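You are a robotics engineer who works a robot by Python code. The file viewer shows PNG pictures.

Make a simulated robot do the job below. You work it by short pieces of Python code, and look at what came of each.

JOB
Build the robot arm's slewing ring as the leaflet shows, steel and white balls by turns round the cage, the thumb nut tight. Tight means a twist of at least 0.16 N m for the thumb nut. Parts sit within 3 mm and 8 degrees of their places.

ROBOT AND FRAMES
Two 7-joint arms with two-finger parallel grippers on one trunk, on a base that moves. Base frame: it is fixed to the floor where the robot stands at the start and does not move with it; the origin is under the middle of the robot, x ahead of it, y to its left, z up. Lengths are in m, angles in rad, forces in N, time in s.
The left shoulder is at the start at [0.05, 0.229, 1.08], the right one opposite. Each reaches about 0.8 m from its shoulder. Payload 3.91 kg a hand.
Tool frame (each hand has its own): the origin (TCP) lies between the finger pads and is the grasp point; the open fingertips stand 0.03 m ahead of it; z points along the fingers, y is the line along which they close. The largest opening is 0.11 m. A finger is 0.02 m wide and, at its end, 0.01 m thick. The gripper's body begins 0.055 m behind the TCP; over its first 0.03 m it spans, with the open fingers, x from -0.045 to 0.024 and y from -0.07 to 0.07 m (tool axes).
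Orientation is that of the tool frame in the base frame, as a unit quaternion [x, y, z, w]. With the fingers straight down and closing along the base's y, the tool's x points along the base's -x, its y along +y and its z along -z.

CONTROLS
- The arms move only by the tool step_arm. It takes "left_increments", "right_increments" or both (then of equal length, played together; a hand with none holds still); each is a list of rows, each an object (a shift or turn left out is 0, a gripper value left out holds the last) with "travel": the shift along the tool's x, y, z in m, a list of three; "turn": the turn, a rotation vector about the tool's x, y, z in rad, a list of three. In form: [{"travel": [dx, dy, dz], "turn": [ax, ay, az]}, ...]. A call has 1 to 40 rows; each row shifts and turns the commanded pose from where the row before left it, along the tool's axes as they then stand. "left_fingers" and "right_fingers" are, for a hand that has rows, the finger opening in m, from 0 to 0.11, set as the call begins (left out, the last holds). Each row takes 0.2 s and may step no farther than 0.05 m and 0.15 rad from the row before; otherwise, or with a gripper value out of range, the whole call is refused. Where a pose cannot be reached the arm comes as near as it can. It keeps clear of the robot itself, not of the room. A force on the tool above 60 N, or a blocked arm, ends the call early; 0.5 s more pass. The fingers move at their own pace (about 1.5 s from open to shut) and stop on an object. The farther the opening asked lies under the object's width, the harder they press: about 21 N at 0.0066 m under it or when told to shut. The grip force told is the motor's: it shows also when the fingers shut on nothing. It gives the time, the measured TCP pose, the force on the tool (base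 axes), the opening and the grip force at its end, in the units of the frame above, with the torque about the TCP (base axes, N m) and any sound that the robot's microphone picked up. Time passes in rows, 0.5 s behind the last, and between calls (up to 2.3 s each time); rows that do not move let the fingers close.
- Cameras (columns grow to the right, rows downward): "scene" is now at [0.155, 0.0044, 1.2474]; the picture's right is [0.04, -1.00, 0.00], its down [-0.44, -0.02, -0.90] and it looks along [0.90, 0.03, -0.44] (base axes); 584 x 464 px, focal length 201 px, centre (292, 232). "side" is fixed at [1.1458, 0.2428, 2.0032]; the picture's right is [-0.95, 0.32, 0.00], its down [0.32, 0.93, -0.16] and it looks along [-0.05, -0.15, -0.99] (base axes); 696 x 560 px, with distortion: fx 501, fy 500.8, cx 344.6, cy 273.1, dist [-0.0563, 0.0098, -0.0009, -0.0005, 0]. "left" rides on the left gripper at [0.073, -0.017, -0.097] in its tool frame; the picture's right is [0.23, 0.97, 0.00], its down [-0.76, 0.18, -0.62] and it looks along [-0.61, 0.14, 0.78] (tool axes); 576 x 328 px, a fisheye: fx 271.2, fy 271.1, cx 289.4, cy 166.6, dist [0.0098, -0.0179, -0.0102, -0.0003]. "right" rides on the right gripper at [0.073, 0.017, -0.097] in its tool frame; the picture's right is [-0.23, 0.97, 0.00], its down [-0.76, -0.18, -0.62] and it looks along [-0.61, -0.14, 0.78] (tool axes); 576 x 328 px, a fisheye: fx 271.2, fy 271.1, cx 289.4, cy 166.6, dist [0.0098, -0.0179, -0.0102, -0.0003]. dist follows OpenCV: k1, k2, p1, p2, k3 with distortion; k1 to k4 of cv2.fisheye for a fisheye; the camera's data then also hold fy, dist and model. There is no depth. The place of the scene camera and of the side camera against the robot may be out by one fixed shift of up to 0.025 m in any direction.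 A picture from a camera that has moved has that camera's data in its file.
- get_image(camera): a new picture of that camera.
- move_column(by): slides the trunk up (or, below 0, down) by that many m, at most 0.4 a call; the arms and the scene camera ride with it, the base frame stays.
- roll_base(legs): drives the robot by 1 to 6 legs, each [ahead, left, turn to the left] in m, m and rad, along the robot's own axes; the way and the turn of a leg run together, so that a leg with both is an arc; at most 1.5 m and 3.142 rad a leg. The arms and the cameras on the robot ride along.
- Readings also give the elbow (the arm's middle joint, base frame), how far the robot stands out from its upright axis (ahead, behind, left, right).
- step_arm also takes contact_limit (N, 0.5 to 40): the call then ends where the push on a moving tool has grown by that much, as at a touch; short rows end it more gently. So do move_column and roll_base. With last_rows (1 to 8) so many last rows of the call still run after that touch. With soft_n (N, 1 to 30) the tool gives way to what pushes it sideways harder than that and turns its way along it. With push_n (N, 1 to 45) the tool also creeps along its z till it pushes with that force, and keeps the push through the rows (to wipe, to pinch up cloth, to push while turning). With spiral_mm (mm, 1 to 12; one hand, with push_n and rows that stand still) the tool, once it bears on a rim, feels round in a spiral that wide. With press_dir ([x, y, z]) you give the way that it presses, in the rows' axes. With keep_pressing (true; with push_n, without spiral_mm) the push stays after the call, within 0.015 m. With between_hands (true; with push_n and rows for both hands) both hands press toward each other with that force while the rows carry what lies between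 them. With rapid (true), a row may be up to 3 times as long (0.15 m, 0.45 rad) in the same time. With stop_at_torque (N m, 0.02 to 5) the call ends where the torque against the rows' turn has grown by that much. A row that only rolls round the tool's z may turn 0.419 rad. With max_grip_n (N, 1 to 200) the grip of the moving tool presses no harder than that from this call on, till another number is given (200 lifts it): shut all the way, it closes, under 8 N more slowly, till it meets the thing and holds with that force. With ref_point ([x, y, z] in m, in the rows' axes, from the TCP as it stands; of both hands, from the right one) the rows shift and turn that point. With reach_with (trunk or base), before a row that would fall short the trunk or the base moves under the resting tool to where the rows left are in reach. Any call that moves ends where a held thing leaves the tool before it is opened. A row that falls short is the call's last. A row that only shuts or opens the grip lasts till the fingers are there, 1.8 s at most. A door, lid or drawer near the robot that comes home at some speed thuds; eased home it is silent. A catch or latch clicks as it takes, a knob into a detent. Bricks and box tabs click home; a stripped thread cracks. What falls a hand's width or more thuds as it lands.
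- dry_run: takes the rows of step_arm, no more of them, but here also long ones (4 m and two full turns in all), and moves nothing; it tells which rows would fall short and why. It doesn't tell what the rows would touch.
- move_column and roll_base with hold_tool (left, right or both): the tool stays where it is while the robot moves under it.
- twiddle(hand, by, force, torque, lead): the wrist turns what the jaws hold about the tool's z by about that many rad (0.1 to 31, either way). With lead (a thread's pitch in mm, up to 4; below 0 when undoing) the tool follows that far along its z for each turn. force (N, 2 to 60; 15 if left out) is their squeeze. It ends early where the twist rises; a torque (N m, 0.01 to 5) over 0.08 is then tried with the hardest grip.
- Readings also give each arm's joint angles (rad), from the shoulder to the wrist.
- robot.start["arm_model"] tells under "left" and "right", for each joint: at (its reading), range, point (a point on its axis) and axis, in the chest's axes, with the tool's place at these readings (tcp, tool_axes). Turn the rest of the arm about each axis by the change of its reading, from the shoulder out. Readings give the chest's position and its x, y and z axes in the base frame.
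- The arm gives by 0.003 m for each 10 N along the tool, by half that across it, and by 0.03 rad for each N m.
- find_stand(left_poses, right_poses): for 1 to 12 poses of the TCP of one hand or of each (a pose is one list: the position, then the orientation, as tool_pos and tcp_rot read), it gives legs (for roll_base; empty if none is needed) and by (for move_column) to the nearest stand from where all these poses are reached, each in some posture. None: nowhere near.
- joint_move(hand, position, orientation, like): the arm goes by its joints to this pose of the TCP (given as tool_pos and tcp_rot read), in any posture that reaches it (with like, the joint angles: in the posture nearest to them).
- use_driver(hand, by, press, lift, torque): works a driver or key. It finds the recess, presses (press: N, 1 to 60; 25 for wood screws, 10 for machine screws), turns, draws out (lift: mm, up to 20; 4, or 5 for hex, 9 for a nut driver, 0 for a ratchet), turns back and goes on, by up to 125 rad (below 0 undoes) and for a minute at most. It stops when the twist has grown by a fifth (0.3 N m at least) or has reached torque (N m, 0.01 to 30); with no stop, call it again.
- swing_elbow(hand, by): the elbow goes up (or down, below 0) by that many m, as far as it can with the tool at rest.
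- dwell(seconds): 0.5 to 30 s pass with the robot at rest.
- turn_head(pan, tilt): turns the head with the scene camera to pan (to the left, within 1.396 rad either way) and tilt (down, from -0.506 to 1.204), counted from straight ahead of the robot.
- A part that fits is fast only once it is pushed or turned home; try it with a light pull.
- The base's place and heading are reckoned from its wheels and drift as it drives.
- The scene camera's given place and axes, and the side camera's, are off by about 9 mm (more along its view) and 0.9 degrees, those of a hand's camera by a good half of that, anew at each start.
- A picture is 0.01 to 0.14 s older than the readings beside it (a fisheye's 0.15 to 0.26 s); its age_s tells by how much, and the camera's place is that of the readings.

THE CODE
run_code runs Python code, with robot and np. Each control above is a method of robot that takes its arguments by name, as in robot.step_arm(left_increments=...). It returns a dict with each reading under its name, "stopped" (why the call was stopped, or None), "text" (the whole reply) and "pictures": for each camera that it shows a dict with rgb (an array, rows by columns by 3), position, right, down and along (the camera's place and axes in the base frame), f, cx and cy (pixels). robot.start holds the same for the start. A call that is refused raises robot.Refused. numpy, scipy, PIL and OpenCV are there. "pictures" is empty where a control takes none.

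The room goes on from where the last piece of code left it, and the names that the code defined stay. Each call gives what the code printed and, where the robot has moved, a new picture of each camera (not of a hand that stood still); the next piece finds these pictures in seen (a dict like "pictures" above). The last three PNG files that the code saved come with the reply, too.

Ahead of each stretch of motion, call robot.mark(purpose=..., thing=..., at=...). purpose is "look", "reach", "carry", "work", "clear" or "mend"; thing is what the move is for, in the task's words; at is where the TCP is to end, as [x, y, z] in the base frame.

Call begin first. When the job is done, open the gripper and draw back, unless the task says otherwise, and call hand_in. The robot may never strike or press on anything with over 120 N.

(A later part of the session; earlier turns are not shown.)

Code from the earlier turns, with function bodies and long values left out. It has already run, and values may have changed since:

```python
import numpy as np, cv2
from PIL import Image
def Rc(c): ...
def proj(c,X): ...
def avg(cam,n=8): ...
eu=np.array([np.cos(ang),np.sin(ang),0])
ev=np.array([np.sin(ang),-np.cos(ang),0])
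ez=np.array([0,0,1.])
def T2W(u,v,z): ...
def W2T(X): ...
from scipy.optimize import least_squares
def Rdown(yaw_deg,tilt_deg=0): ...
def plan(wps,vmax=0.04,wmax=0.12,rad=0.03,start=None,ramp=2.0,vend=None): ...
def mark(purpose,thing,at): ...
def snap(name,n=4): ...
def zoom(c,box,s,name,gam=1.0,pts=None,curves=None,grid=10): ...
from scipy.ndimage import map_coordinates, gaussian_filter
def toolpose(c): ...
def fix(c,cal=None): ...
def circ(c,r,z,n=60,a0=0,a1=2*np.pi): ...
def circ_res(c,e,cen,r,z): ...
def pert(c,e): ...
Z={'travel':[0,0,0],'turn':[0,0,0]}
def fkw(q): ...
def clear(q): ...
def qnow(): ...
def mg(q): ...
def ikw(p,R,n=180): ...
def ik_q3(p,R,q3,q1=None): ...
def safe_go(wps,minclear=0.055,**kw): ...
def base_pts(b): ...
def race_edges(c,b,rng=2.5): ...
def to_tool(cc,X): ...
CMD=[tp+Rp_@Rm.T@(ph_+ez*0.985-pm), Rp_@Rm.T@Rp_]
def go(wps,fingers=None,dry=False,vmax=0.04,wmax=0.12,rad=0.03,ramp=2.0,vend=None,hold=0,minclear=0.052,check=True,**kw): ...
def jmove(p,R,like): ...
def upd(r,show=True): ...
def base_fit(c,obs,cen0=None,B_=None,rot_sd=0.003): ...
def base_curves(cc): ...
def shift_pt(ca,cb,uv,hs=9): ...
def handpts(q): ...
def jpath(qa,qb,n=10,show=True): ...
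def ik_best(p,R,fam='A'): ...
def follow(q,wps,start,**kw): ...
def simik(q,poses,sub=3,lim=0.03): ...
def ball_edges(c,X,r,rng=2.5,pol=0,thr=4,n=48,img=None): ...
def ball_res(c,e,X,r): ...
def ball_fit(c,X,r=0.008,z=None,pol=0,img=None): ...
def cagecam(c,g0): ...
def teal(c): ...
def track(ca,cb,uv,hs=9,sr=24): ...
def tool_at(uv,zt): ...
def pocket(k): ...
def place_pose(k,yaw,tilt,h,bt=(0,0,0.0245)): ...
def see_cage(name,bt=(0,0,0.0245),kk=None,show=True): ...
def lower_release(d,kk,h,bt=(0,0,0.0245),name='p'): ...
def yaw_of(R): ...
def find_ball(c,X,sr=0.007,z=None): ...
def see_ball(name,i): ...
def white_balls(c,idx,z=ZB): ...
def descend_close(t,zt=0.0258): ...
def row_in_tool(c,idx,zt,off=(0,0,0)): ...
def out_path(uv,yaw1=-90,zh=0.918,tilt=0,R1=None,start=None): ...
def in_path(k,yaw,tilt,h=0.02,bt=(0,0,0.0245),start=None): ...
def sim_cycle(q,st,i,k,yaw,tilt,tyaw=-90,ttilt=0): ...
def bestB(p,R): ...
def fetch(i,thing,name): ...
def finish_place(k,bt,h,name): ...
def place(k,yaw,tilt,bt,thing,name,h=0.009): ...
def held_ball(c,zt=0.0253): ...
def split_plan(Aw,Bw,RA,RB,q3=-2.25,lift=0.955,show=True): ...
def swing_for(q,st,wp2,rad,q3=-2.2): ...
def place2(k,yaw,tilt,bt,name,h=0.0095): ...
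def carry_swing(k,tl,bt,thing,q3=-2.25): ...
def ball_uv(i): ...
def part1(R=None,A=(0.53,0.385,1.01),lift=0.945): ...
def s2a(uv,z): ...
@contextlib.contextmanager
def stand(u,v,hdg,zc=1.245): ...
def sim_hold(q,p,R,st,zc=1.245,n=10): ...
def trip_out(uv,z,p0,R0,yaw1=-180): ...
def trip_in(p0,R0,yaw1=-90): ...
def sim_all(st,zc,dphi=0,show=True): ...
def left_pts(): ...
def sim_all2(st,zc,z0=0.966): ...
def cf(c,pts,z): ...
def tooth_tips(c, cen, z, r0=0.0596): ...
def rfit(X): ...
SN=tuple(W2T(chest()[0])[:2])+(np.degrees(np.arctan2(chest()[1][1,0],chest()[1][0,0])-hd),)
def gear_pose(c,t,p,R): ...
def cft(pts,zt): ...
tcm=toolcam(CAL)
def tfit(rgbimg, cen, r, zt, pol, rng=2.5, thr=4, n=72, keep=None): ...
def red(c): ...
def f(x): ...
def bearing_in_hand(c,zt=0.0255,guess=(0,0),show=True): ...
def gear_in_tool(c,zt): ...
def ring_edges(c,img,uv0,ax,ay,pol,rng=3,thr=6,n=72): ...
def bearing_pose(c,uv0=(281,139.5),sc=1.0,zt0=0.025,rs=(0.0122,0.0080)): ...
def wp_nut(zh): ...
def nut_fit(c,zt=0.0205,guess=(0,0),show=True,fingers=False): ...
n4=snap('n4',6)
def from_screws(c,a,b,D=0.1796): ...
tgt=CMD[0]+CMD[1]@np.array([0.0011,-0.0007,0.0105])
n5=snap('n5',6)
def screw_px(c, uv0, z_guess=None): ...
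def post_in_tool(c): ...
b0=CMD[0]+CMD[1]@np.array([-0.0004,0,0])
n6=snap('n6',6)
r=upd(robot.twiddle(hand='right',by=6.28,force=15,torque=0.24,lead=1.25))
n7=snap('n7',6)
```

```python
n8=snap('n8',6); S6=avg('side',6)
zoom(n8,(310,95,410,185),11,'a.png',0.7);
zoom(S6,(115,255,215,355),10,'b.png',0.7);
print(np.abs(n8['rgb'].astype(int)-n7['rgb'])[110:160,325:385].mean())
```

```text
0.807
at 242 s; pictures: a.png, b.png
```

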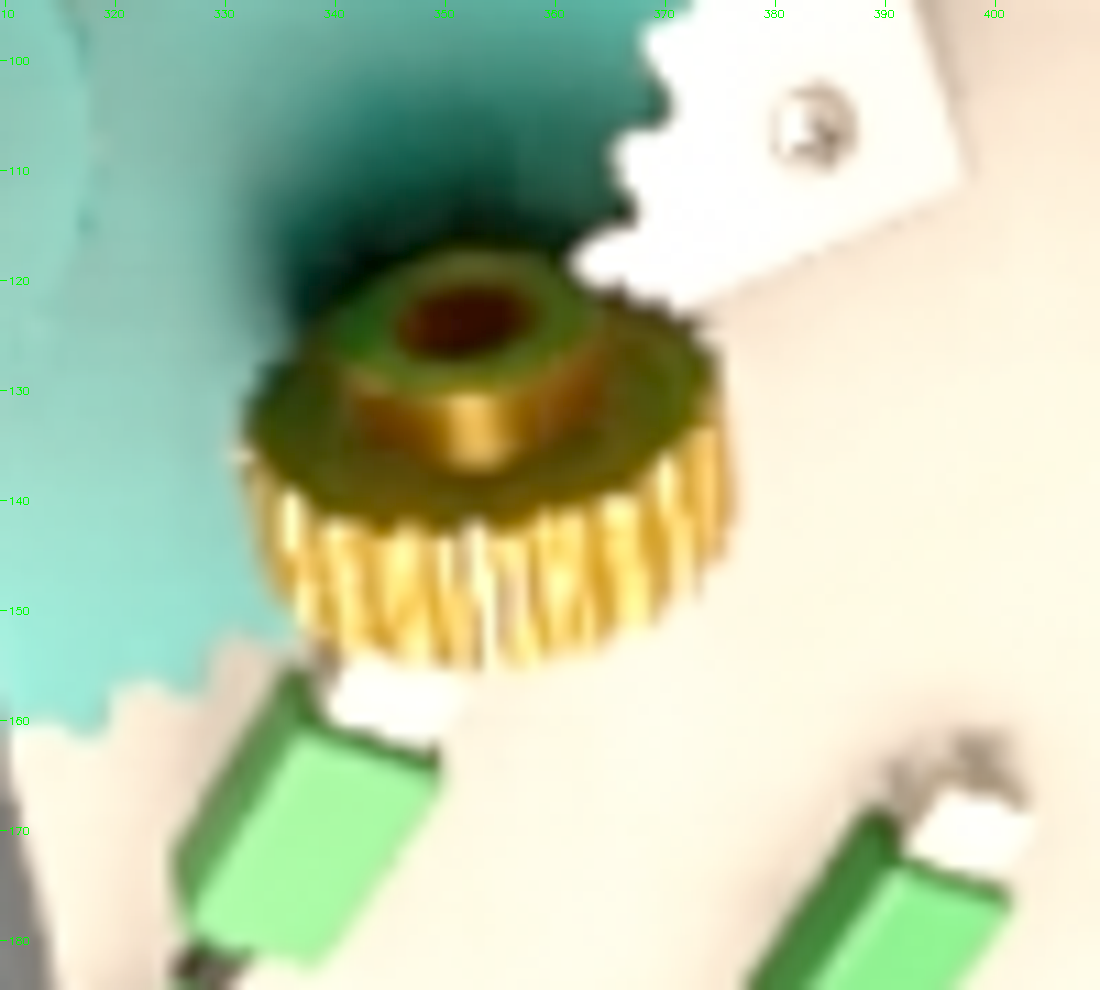

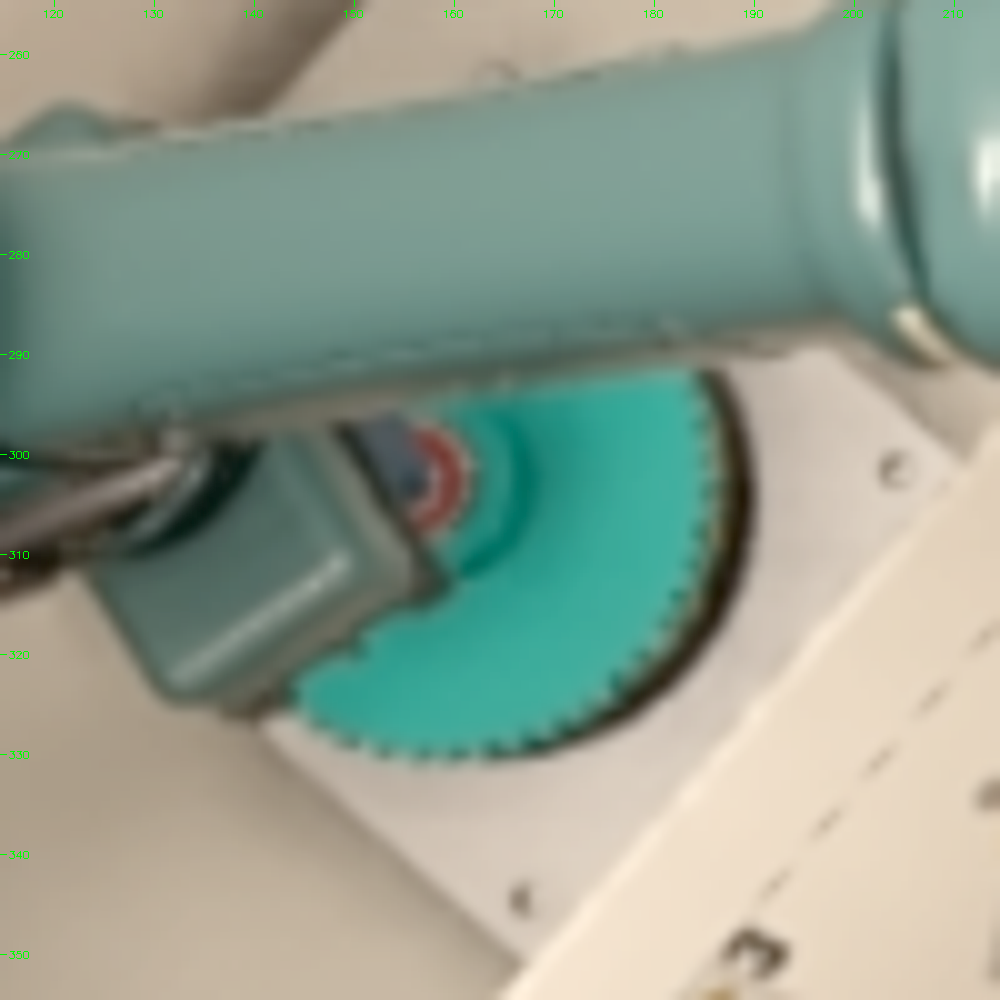

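```python
cn8=fix(n8); p8,R8=toolpose(n8)
sa,sb=screw_px(n8,(179,52)),screw_px(n8,(383.6,106)); M,n=from_screws(n8,sa,sb); print(sa,sb,'TCP z',0.872+M[2],(M-0.0725*n).round(4))
# shift the camera so that the post sits at its reference place
POST=T2W(0.9345,0.4515,0.9445)
off=np.r_[POST[:2],0.872]-(p8+R8@M); cn8['position']=cn8['position']+off; print('off',off.round(4))
P_=lambda L:(np.array(L,float)+0.5)/11-0.5+[310,95]
bossf=P_([(325,345),(605,315),(465,250),(470,392),(385,380),(555,372),(380,278),(545,262)])
holef=P_([(397,332),(533,313),(465,286),(462,358)])
face1=P_([(238,440),(725,385),(480,532),(350,522),(610,498),(690,440),(285,485),(275,365),(690,330)])
face2=P_([(500,668),(400,655),(600,640),(680,592),(300,615),(738,505)])
def nut_axes(x):
    b=np.array([np.cos(x[3])*np.cos(x[4]),np.sin(x[3])*np.cos(x[4]),np.sin(x[4])]); b=b[0]*eu+b[1]*ev+b[2]*ez; return T2W(*x[:3]),b
def cres(c,pts,C,b,rr):
    e1_=np.cross(b,ez); e1_/=np.linalg.norm(e1_); e2_=np.cross(b,e1_); a=np.linspace(0,2*np.pi,1440); uv=proj(c,C+rr*(np.outer(np.cos(a),e1_)+np.outer(np.sin(a),e2_)))
    d=np.linalg.norm(uv[None]-pts[:,None],axis=2); k=d.argmin(1); cen=uv.mean(0)
    return d.min(1)*np.sign(np.linalg.norm(pts-cen,axis=1)-np.linalg.norm(uv[k]-cen,axis=1)),uv
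def f(x):
    C,b=nut_axes(x); th,hb,rb=x[5:8]
    return np.r_[cres(cn8,bossf,C+b*(th/2+hb),b,rb)[0],cres(cn8,holef,C+b*(th/2+hb),b,0.0043)[0],cres(cn8,face1,C+b*th/2,b,0.0147)[0],cres(cn8,face2,C-b*th/2,b,0.0147)[0],(x[2]-0.9273)/0.001]
s2=least_squares(f,[0.895,0.485,0.9273,0.2,0,0.010,0.005,0.0085],x_scale=[.001,.001,.001,.02,.02,.001,.001,.001],diff_step=None,loss='soft_l1',f_scale=0.5,jac='3-point'); xn=s2.x
print(xn.round(4),np.degrees(xn[3:5]),s2.cost,'radius from post',np.linalg.norm(xn[:2]-W2T(POST)[:2]))
C,b=nut_axes(xn); th,hb,rb=xn[5:8]
zoom(n8,(310,95,410,185),11,'a.png',0.7,curves=[cres(cn8,bossf,C+b*(th/2+hb),b,rb)[1],cres(cn8,face1,C+b*th/2,b,0.0147)[1],cres(cn8,face1,C-b*th/2,b,0.0147)[1],proj(cn8,circ(POST,0.0603,0.9125,300))]);
```

```text
[177.8  51.6] [383.4 106.2] TCP z 0.9883637436233758 [0.0023 0.0011 0.0439]
off [-0.0012  0.0008  0.0008]
[ 0.8918  0.4823  0.9273  0.2445 -0.0386  0.0092  0.0054  0.0085] [14.0091 -2.2091] 1.5090762951837609 radius from post 0.05268060258417788
at 242 s; pictures: a.png
```

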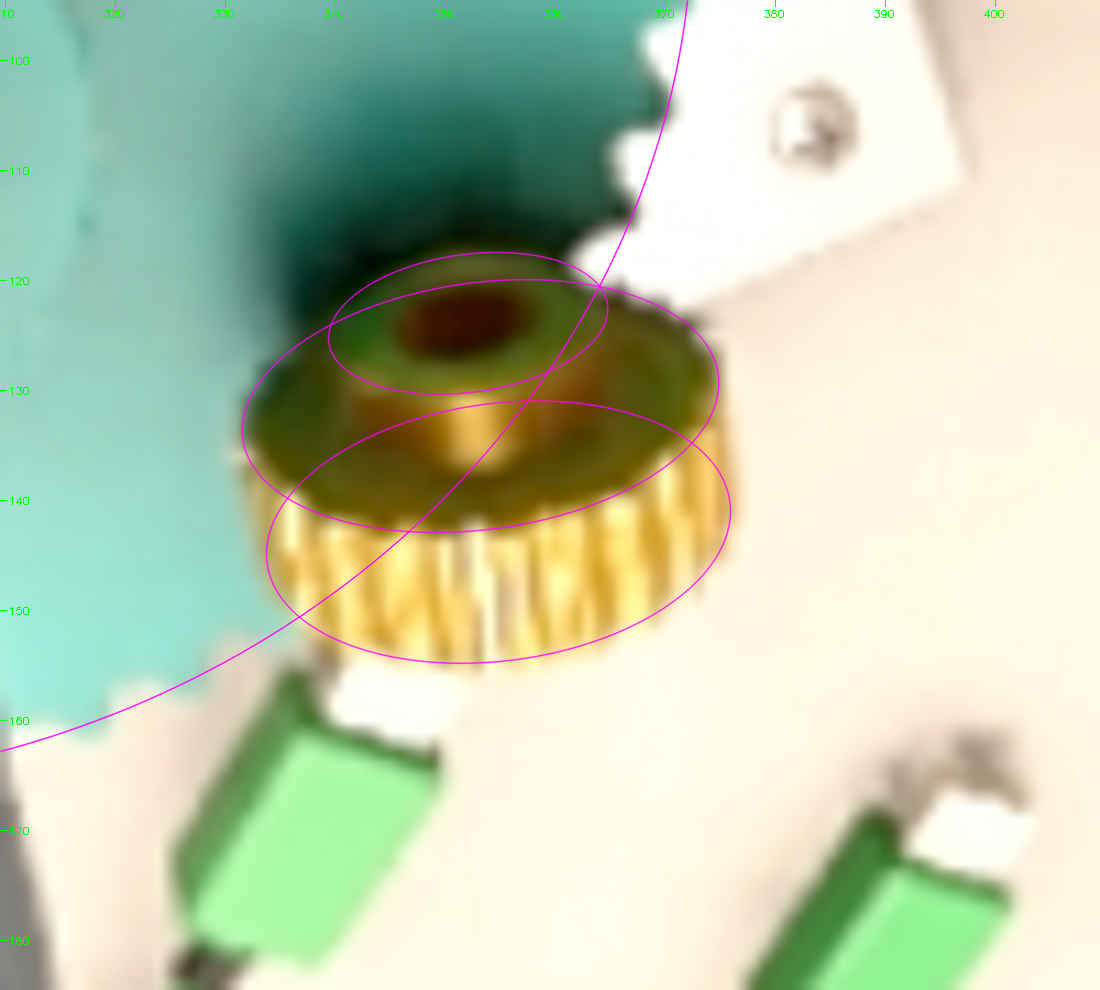

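```python
NC=T2W(*xn[:3]); YB=-90-np.degrees(xn[3])
CMD[:]=[T2W(0.9325,0.4512,0.9872),Rdown(yaw_of(R8))]
def nut_pose(th,up=0,back=0,gz=0.0245):
    R=Rdown(YB,th); return NC+[0,0,up]-R[:,2]*(gz+back),R
print('check',(nut_pose(90)[1][:,2]@np.c_[eu,ev,ez]).round(3),(nut_pose(90)[1][:,0]@np.c_[eu,ev,ez]).round(3))
def lowest(q):
    p,R,P_,A_=fkw(q); Wc=W2T(P_[5]); return Wc.round(3),W2T(P_[3]).round(3),round(float((p+np.array([(-0.045,y_,z_) for y_ in (-0.07,0.07) for z_ in (-0.055,-0.11)])@R.T)[:,2].min()),3)
for th in (60,75,84):
    for dz in (0,-0.04):
        with stand(*SN,zc=1.2869+dz):
            p0=CMD[0]+[0,0,dz*0]; q0=qnow() if dz==0 else simik(qnow(),[(fkw(qnow())[0],CMD[1]),(p0,CMD[1])],6)[-1]
            wp=[nut_pose(th*0.45,0.048,0.0),nut_pose(th,0.03),nut_pose(th,0.0)]
            qs=simik(q0,plan(wp,0.03,0.13,0.01,(p0,CMD[1])),2); cl=np.array([clear(x) for x in qs])
            print(th,dz,qs[-1].round(2),'mg',round(min(mg(x) for x in qs),2),'clear',cl.min(0)[:2].round(3),cl[:,2].max().round(3),lowest(qs[-1]),'e',np.linalg.norm(fkw(qs[-1])[0]-wp[-1][0]).round(4))
zoom(S6,(150,130,330,320),6,'b.png',0.8,grid=20);
```

```text
check [ 0.97   0.242 -0.   ] [0. 0. 1.]
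60 0 [ 0.77  0.92 -1.01  0.9  -0.68  0.7  -1.53] mg 0.68 clear [0.082 0.079] 0.545 (array([0.712, 0.437, 1.035]), array([0.579, 0.193, 1.149]), 0.928) e 0.0
60 -0.04 [ 0.84  1.01 -1.08  1.03 -0.69  0.66 -1.42] mg 0.63 clear [0.071 0.079] 0.545 (array([0.712, 0.437, 1.035]), array([0.56 , 0.197, 1.134]), 0.928) e 0.0
75 0 [ 0.64  0.79 -0.76  0.71 -0.44  0.87 -1.9 ] mg 0.67 clear [0.082 0.079] 0.542 (array([0.691, 0.432, 0.983]), array([0.599, 0.177, 1.112]), 0.904) e 0.0
75 -0.04 [ 0.64  0.91 -0.81  0.9  -0.41  0.78 -1.81] mg 0.63 clear [0.071 0.079] 0.542 (array([0.691, 0.432, 0.983]), array([0.57 , 0.18 , 1.093]), 0.904) e 0.0
84 0 [ 0.66  0.67 -0.66  0.47 -0.37  1.07 -2.07] mg 0.43 clear [0.082 0.079] 0.541 (array([0.685, 0.431, 0.95 ]), array([0.632, 0.175, 1.099]), 0.891) e 0.0
84 -0.04 [ 0.6   0.81 -0.7   0.76 -0.31  0.92 -1.98] mg 0.63 clear [0.071 0.079] 0.541 (array([0.685, 0.431, 0.95 ]), array([0.589, 0.173, 1.072]), 0.891) e 0.0
at 242 s; pictures: b.png
```

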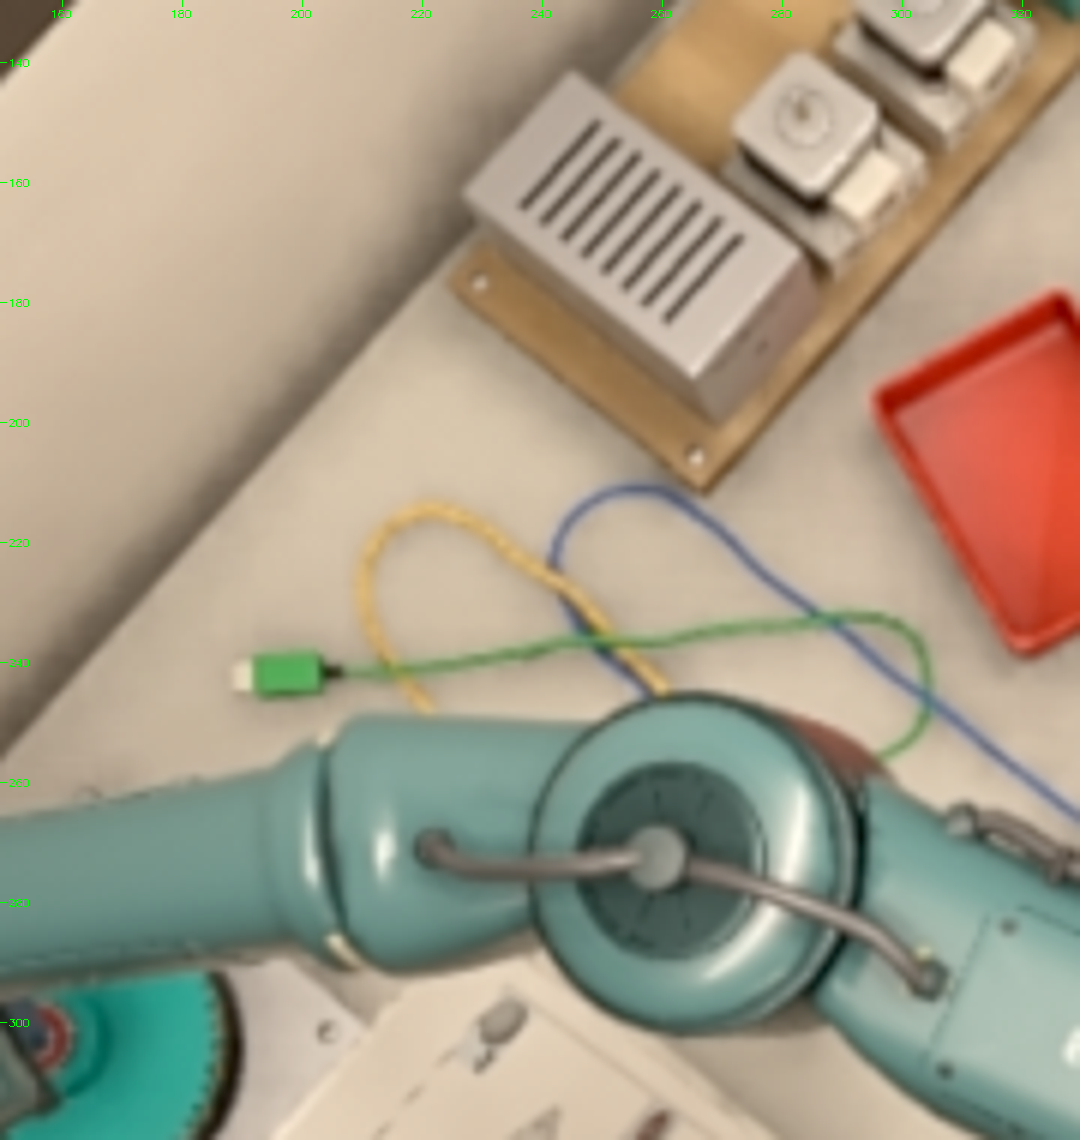

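```python
TH=85
wp=[nut_pose(TH*0.5,0.046,0.0),nut_pose(TH,0.036),nut_pose(TH,0.026)]
mark('mend','thumb nut',nut_pose(TH)[0])
r=go(wp,fingers=0.042,vmax=0.03,wmax=0.125,rad=[0.02,0.004],ramp=2.0,hold=1,max_grip_n=200)
m1=snap('m1',6); print(W2T(toolpose(m1)[0]),W2T(fkw(qnow())[0]),W2T(CMD[0]))
Image.fromarray(m1['rgb']).resize((1728,984),Image.BICUBIC).save('a.png')
```

```text
pred q [ 0.61  0.75 -0.64  0.65 -0.35  0.99 -2.01] clear [0.081 0.078] vmax 0.539 margin 0.61 rows 15
t 245.8 stopped None | tcp [0.8699 0.4764 0.9554] F [-0.6, -1.0, 0.2] T [0.0, -0.02, -0.02] w 0.0426 0.1
   q [0.599, 0.75, -0.621, 0.668, -0.372, 0.976, -2.002] elbow [0.608 0.167 1.102] chest z 1.2869 {}
   err mm [ 1.4  0.4 -0.4] rot [-0.0035  0.0036 -0.0018]
[0.8695 0.4768 0.955 ] [0.869  0.4765 0.9578] [0.8681 0.4764 0.9555]
at 246 s; pictures: scene, right, side, a.png
```

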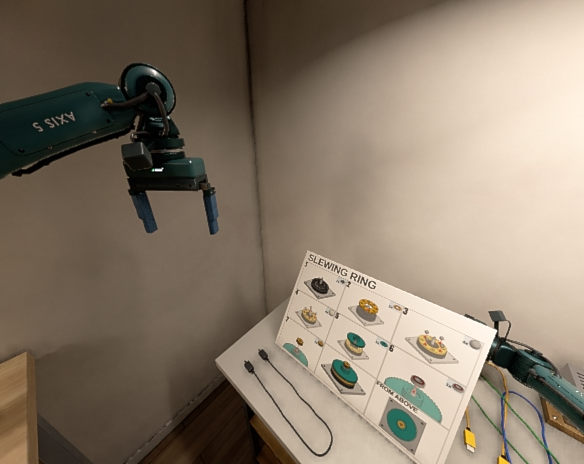

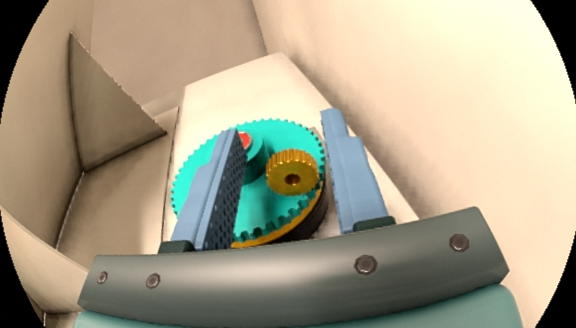

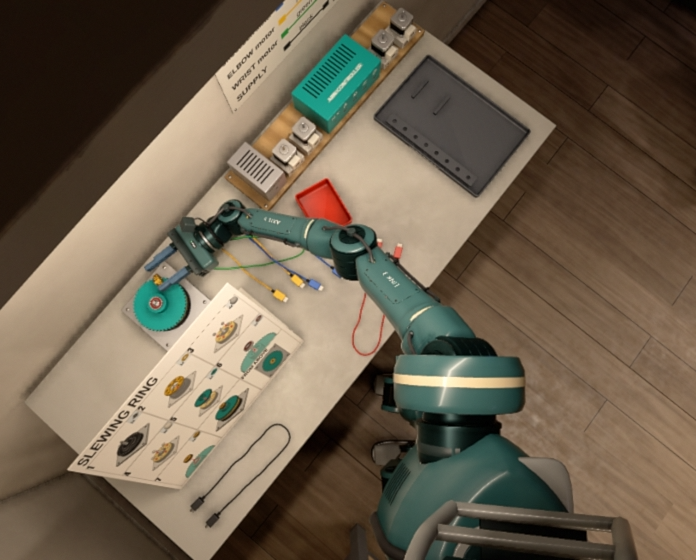

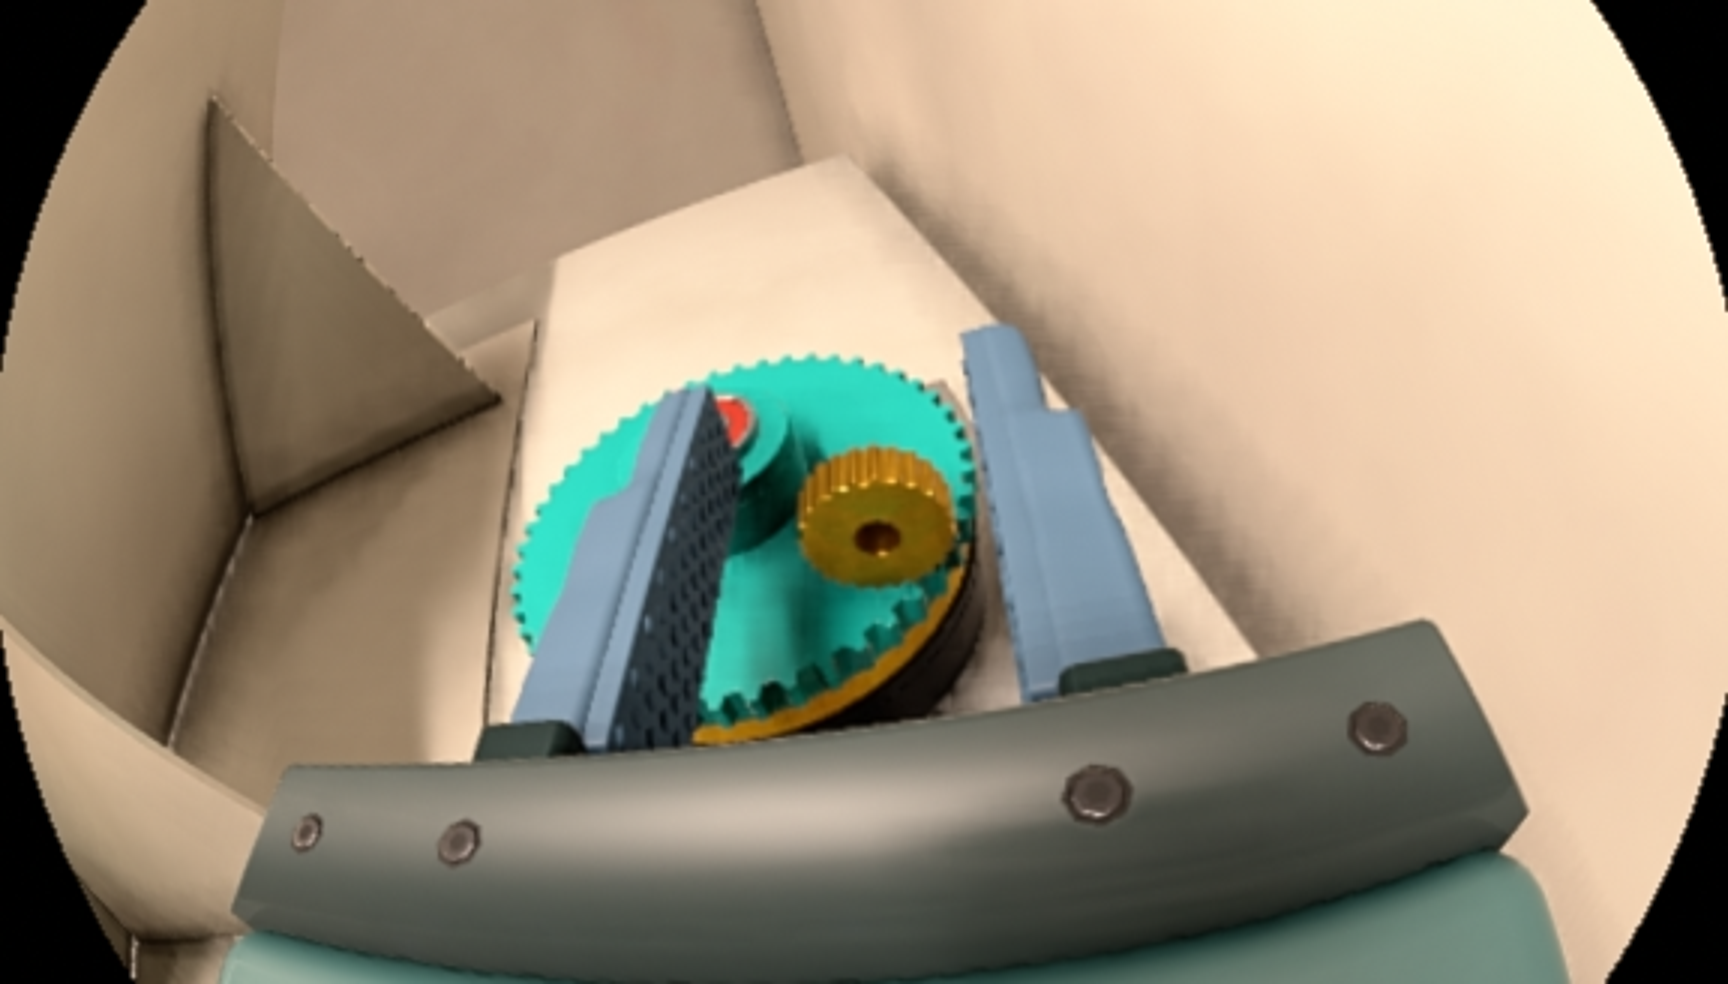

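```python
cm1=fix(m1)
th,hb,rb=0.0095,0.0054,0.0085; C,b=nut_axes(np.r_[xn[:4],0])
zoom(m1,(255,138,335,208),14,'a.png',0.7,curves=[cres(cm1,face1,C-b*th/2,b,0.015)[1]]);
S7=avg('side',5); zoom(S7,(130,180,280,320),8,'b.png',0.6,grid=20);
```

```text
at 246 s; pictures: a.png, b.png
```

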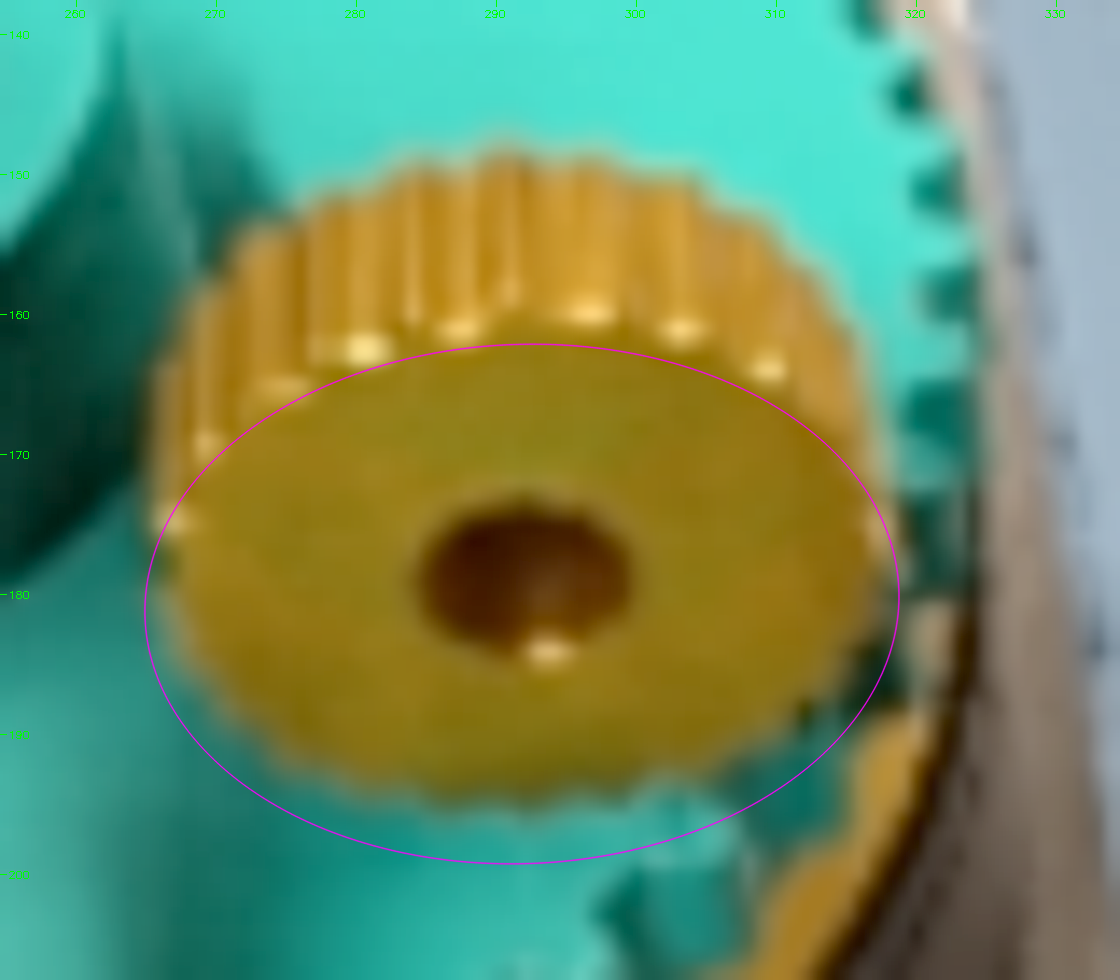

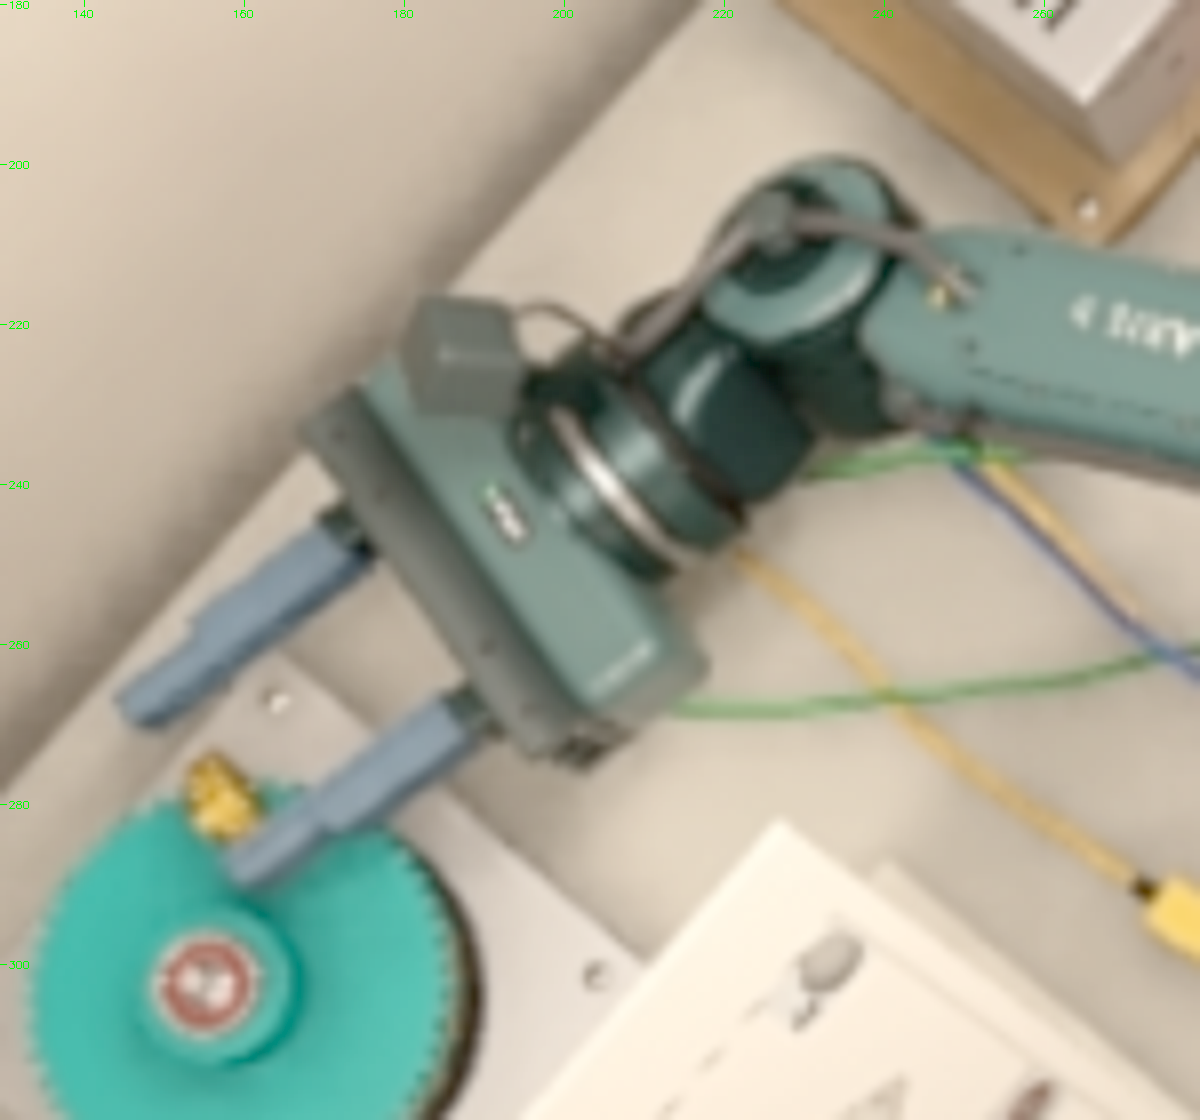

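```python
Q_=lambda L,s_,o:(np.array(L,float)+0.5)/s_-0.5+o
fA=Q_([(160,523),(205,440),(283,383),(363,342),(462,322),(590,307),(684,322),(773,365),(893,530),(880,610),(822,702),(772,752),(700,787),(610,808),(530,814),(450,810),(370,799),(290,767),(225,707),(185,642)],14,[255,138])
fB=Q_([(510,140),(420,150),(590,148),(690,170),(765,215),(825,275),(862,335),(335,188),(245,228),(190,300)],14,[255,138])
fH=Q_([(418,580),(632,578),(525,498),(525,660)],14,[255,138])
GC=POST-0.0003*eu-0.0005*ev
def gear_tips_any(c,cf_):
    t=tooth_tips(cf_,GC,0.9125); return t
tg=gear_tips_any(m1,cm1); print(len(tg))
def fit_nut_side(craw,fA,fB,fH,tg,x0):
    c0_=fix(craw)
    def f(x):
        c=pert(c0_,x[5:11]); C,b=nut_axes(np.r_[x[:4],0]); t_=x[4]
        return np.r_[cres(c,fA,C-b*t_/2,b,0.0148)[0]/0.6,cres(c,fB,C+b*t_/2,b,0.015)[0]/0.6,cres(c,fH,C-b*t_/2,b,0.0045)[0]/0.6,(x[2]-0.9273)/0.0004,(x[:2]-xn[:2])/0.0007,(x[3]-xn[3])/0.03,
                     circ_res(c,tg,GC[:2],0.0603,0.9125)/1.0,x[5:8]/0.003,x[8:11]/0.003]
    s_=least_squares(f,x0,x_scale=[.001,.001,.001,.02,.001]+[.001]*6,loss='soft_l1',jac='3-point'); x=s_.x; c=pert(c0_,x[5:11]); C,b=nut_axes(np.r_[x[:4],0])
    Ct=to_tool(c,C); bt_=to_tool(c,C+b)-Ct
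    print(x[:5].round(4),np.degrees(x[3]).round(1),(x[5:]*1000).round(1),round(s_.cost,1),'| centre in tool',(Ct*1000).round(1),'axis',bt_.round(3)); return x,c,Ct,bt_
xm,cm,Ct,bt_=fit_nut_side(m1,fA,fB,fH,tg,np.r_[xn[:4],0.0095,np.zeros(6)])
C,b=nut_axes(np.r_[xm[:4],0])
zoom(m1,(160,105,340,255),6,'a.png',0.7,pts=tg,curves=[cres(cm,face1,C-b*xm[4]/2,b,0.015)[1],proj(cm,circ(GC,0.0603,0.9125,300))]);
```

```text
33
[0.8938 0.4822 0.9284 0.238  0.0098] 13.6 [-1.9  0.   2.4 -0.2 -0.2 -0.2] 17.8 | centre in tool [-26.5  -0.2  29.2] axis [ 0.092 -0.009  0.996]
at 246 s; pictures: a.png
```

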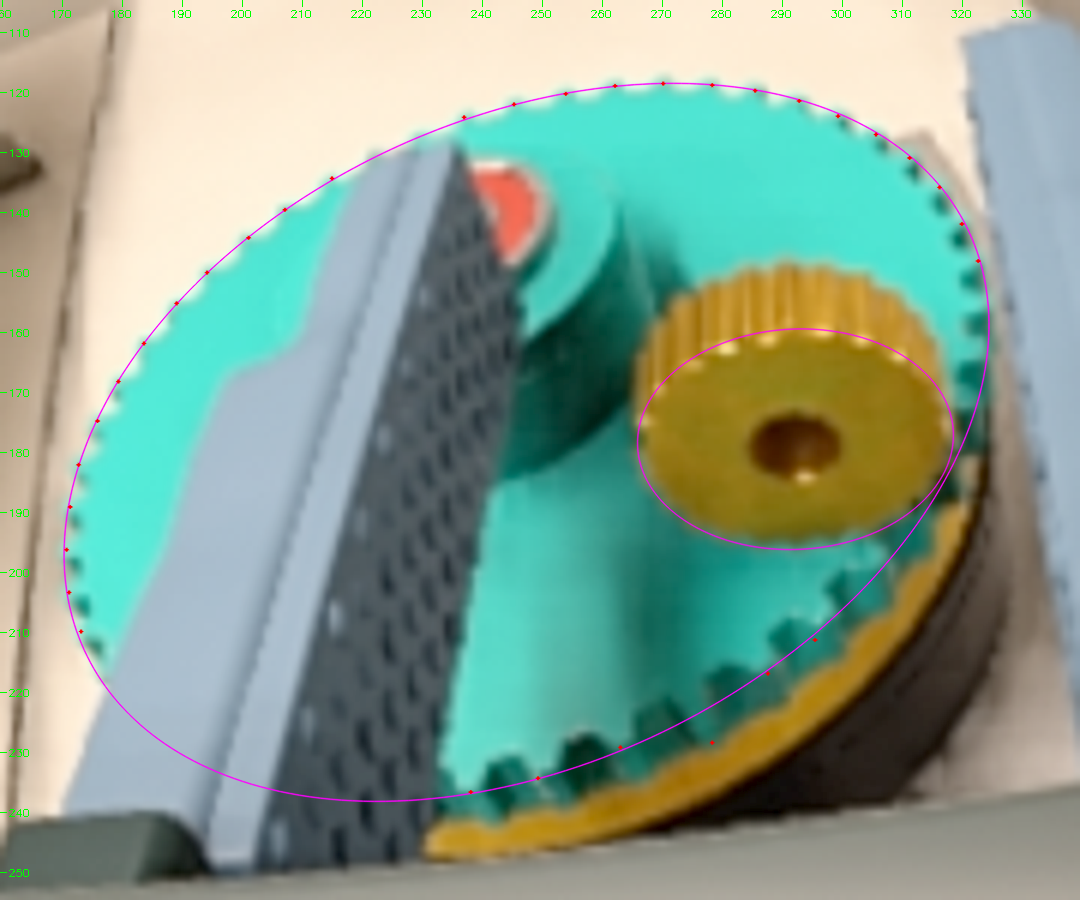

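```python
def tres(pts,C,b,rr):
    e1_=np.cross(b,[0,1.,0]); e1_/=np.linalg.norm(e1_); e2_=np.cross(b,e1_); a=np.linspace(0,2*np.pi,2880); uv=proj(tcm,C+rr*(np.outer(np.cos(a),e1_)+np.outer(np.sin(a),e2_)))
    d=np.linalg.norm(uv[None]-pts[:,None],axis=2); k=d.argmin(1); cen=uv.mean(0)
    return d.min(1)*np.sign(np.linalg.norm(pts-cen,axis=1)-np.linalg.norm(uv[k]-cen,axis=1)),uv
def nut_only(fA,fB,x0,rr=0.0148,tilt=None):
    def f(x):
        b=np.array([x[3],x[4],1.]); b/=np.linalg.norm(b)
        return np.r_[tres(fA,x[:3],b,rr)[0]/0.5,tres(fB,x[:3]+b*x[5],b,rr+0.0002)[0]/0.5 if len(fB) else [],(x[5]-0.0098)/0.0004,(x[3]-tilt)/0.01 if tilt is not None else 0,x[4]/0.04]
    s_=least_squares(f,x0,x_scale=[.001,.001,.001,.02,.02,.001],loss='soft_l1',jac='3-point'); x=s_.x
    print('top face centre',(x[:3]*1000).round(1),'tilt',np.degrees(np.arctan(x[3:5])).round(1),'th',round(x[5]*1000,1),round(s_.cost,1)); return x
x=nut_only(fA,fB,[-0.027,0,0.024,0.09,0,0.0098]); x=nut_only(fA,fB,[-0.027,0,0.024,0.09,0,0.0098],tilt=0.09)
print('expected top face centre',(1000*CMD[1].T@(NC-0.0049*b-CMD[0])).round(1))
far=tg[tg[:,1]<205]; far=far[(far[:,1]<160)|(far[:,0]<200)]
xm,cm,Ct,bt_=fit_nut_side(m1,fA,fB,fH,far,np.r_[xn[:4],0.0095,np.zeros(6)])
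```

```text
top face centre [-26.4  -0.1  23.8] tilt [ 5.3 -0.6] th 9.7 6.1
top face centre [-26.5  -0.1  23.8] tilt [ 5.2 -0.6] th 9.7 6.1
expected top face centre [-26.3   0.   21.9]
[0.893  0.4824 0.9285 0.2376 0.0098] 13.6 [-2.8 -0.8  2.5  1.5 -1.7 -0.3] 10.2 | centre in tool [-26.6  -0.2  29.4] axis [ 0.09  -0.009  0.996]
at 246 s; pictures: none, as the robot has not moved
```

```python
tgt=CMD[0]+CMD[1]@np.array([-0.0245,-0.0001,0.0042])
r=go([(tgt,None)],vmax=0.005,ramp=1.2,contact_limit=4)
m2=snap('m2',6); print(W2T(toolpose(m2)[0]),W2T(fkw(qnow())[0]),W2T(CMD[0]))
zoom(m2,(235,95,335,185),11,'a.png',0.7);
```

```text
pred q [ 0.68  0.65 -0.63  0.42 -0.39  1.1  -2.08] clear [0.139 0.141] vmax 0.532 margin 0.39 rows 6
t 247.5 stopped None | tcp [0.8704 0.4742 0.9295] F [0.7, 0.6, -0.3] T [-0.01, -0.01, 0.01] w 0.0426 0.1
   q [0.649, 0.667, -0.625, 0.48, -0.386, 1.068, -2.07] elbow [0.633 0.173 1.097] chest z 1.2869 {}
   err mm [-1.3  3.2  0.1] rot [-0.0016  0.0057  0.0001]
[0.8707 0.4734 0.9308] [0.87   0.4747 0.9316] [0.8701 0.4768 0.9307]
at 248 s; pictures: scene, right, side, a.png
```

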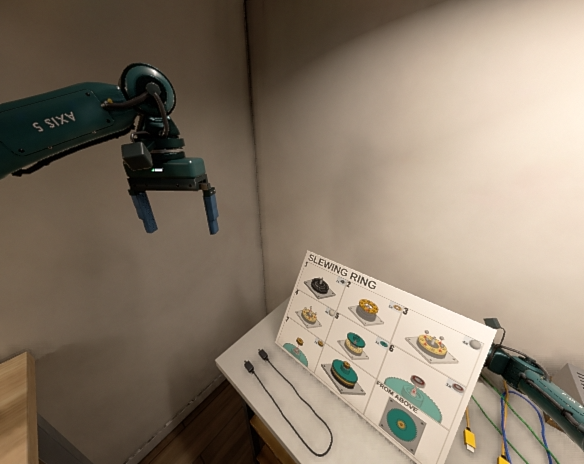

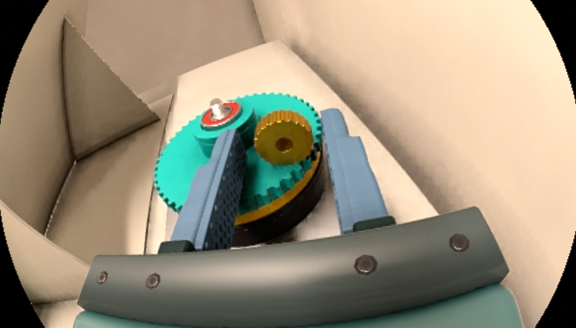

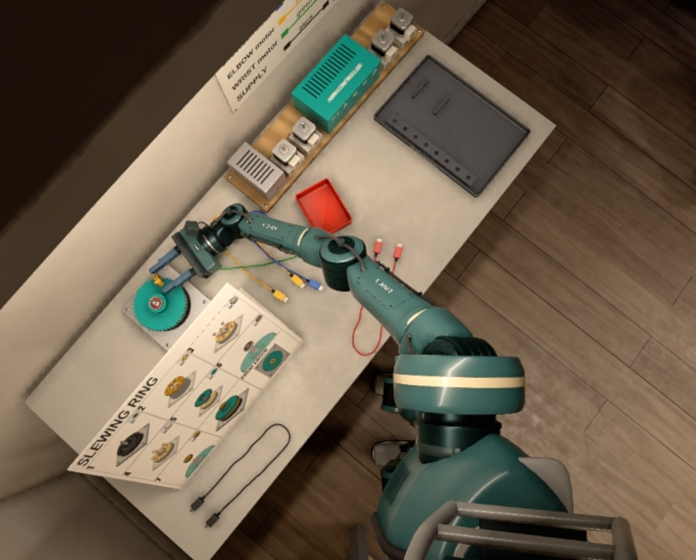

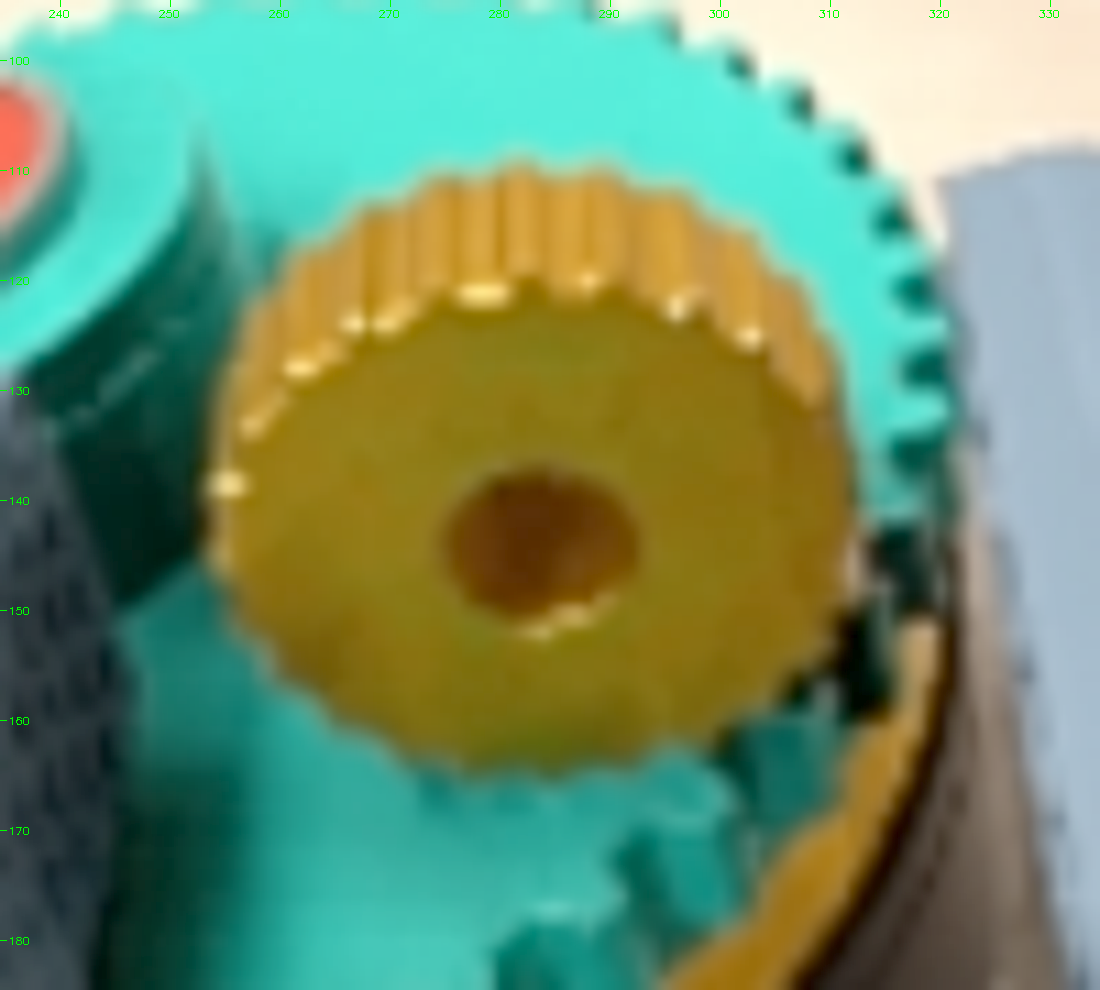

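```python
r=upd(robot.step_arm(right_increments=[Z],right_fingers=0.0))
m3=snap('m3',6)
zoom(m3,(235,95,335,185),11,'a.png',0.7);
```

```text
t 248.3 stopped None | tcp [0.8707 0.4743 0.9296] F [-0.7, 0.1, 0.1] T [0.0, 0.01, -0.01] w 0.0287 21.1
   q [0.649, 0.667, -0.625, 0.48, -0.386, 1.068, -2.07] elbow [0.633 0.173 1.097] chest z 1.2869 {'right_mean force': [-0.14, 0.24, 0.02]}
at 248 s; pictures: scene, right, side, a.png
```

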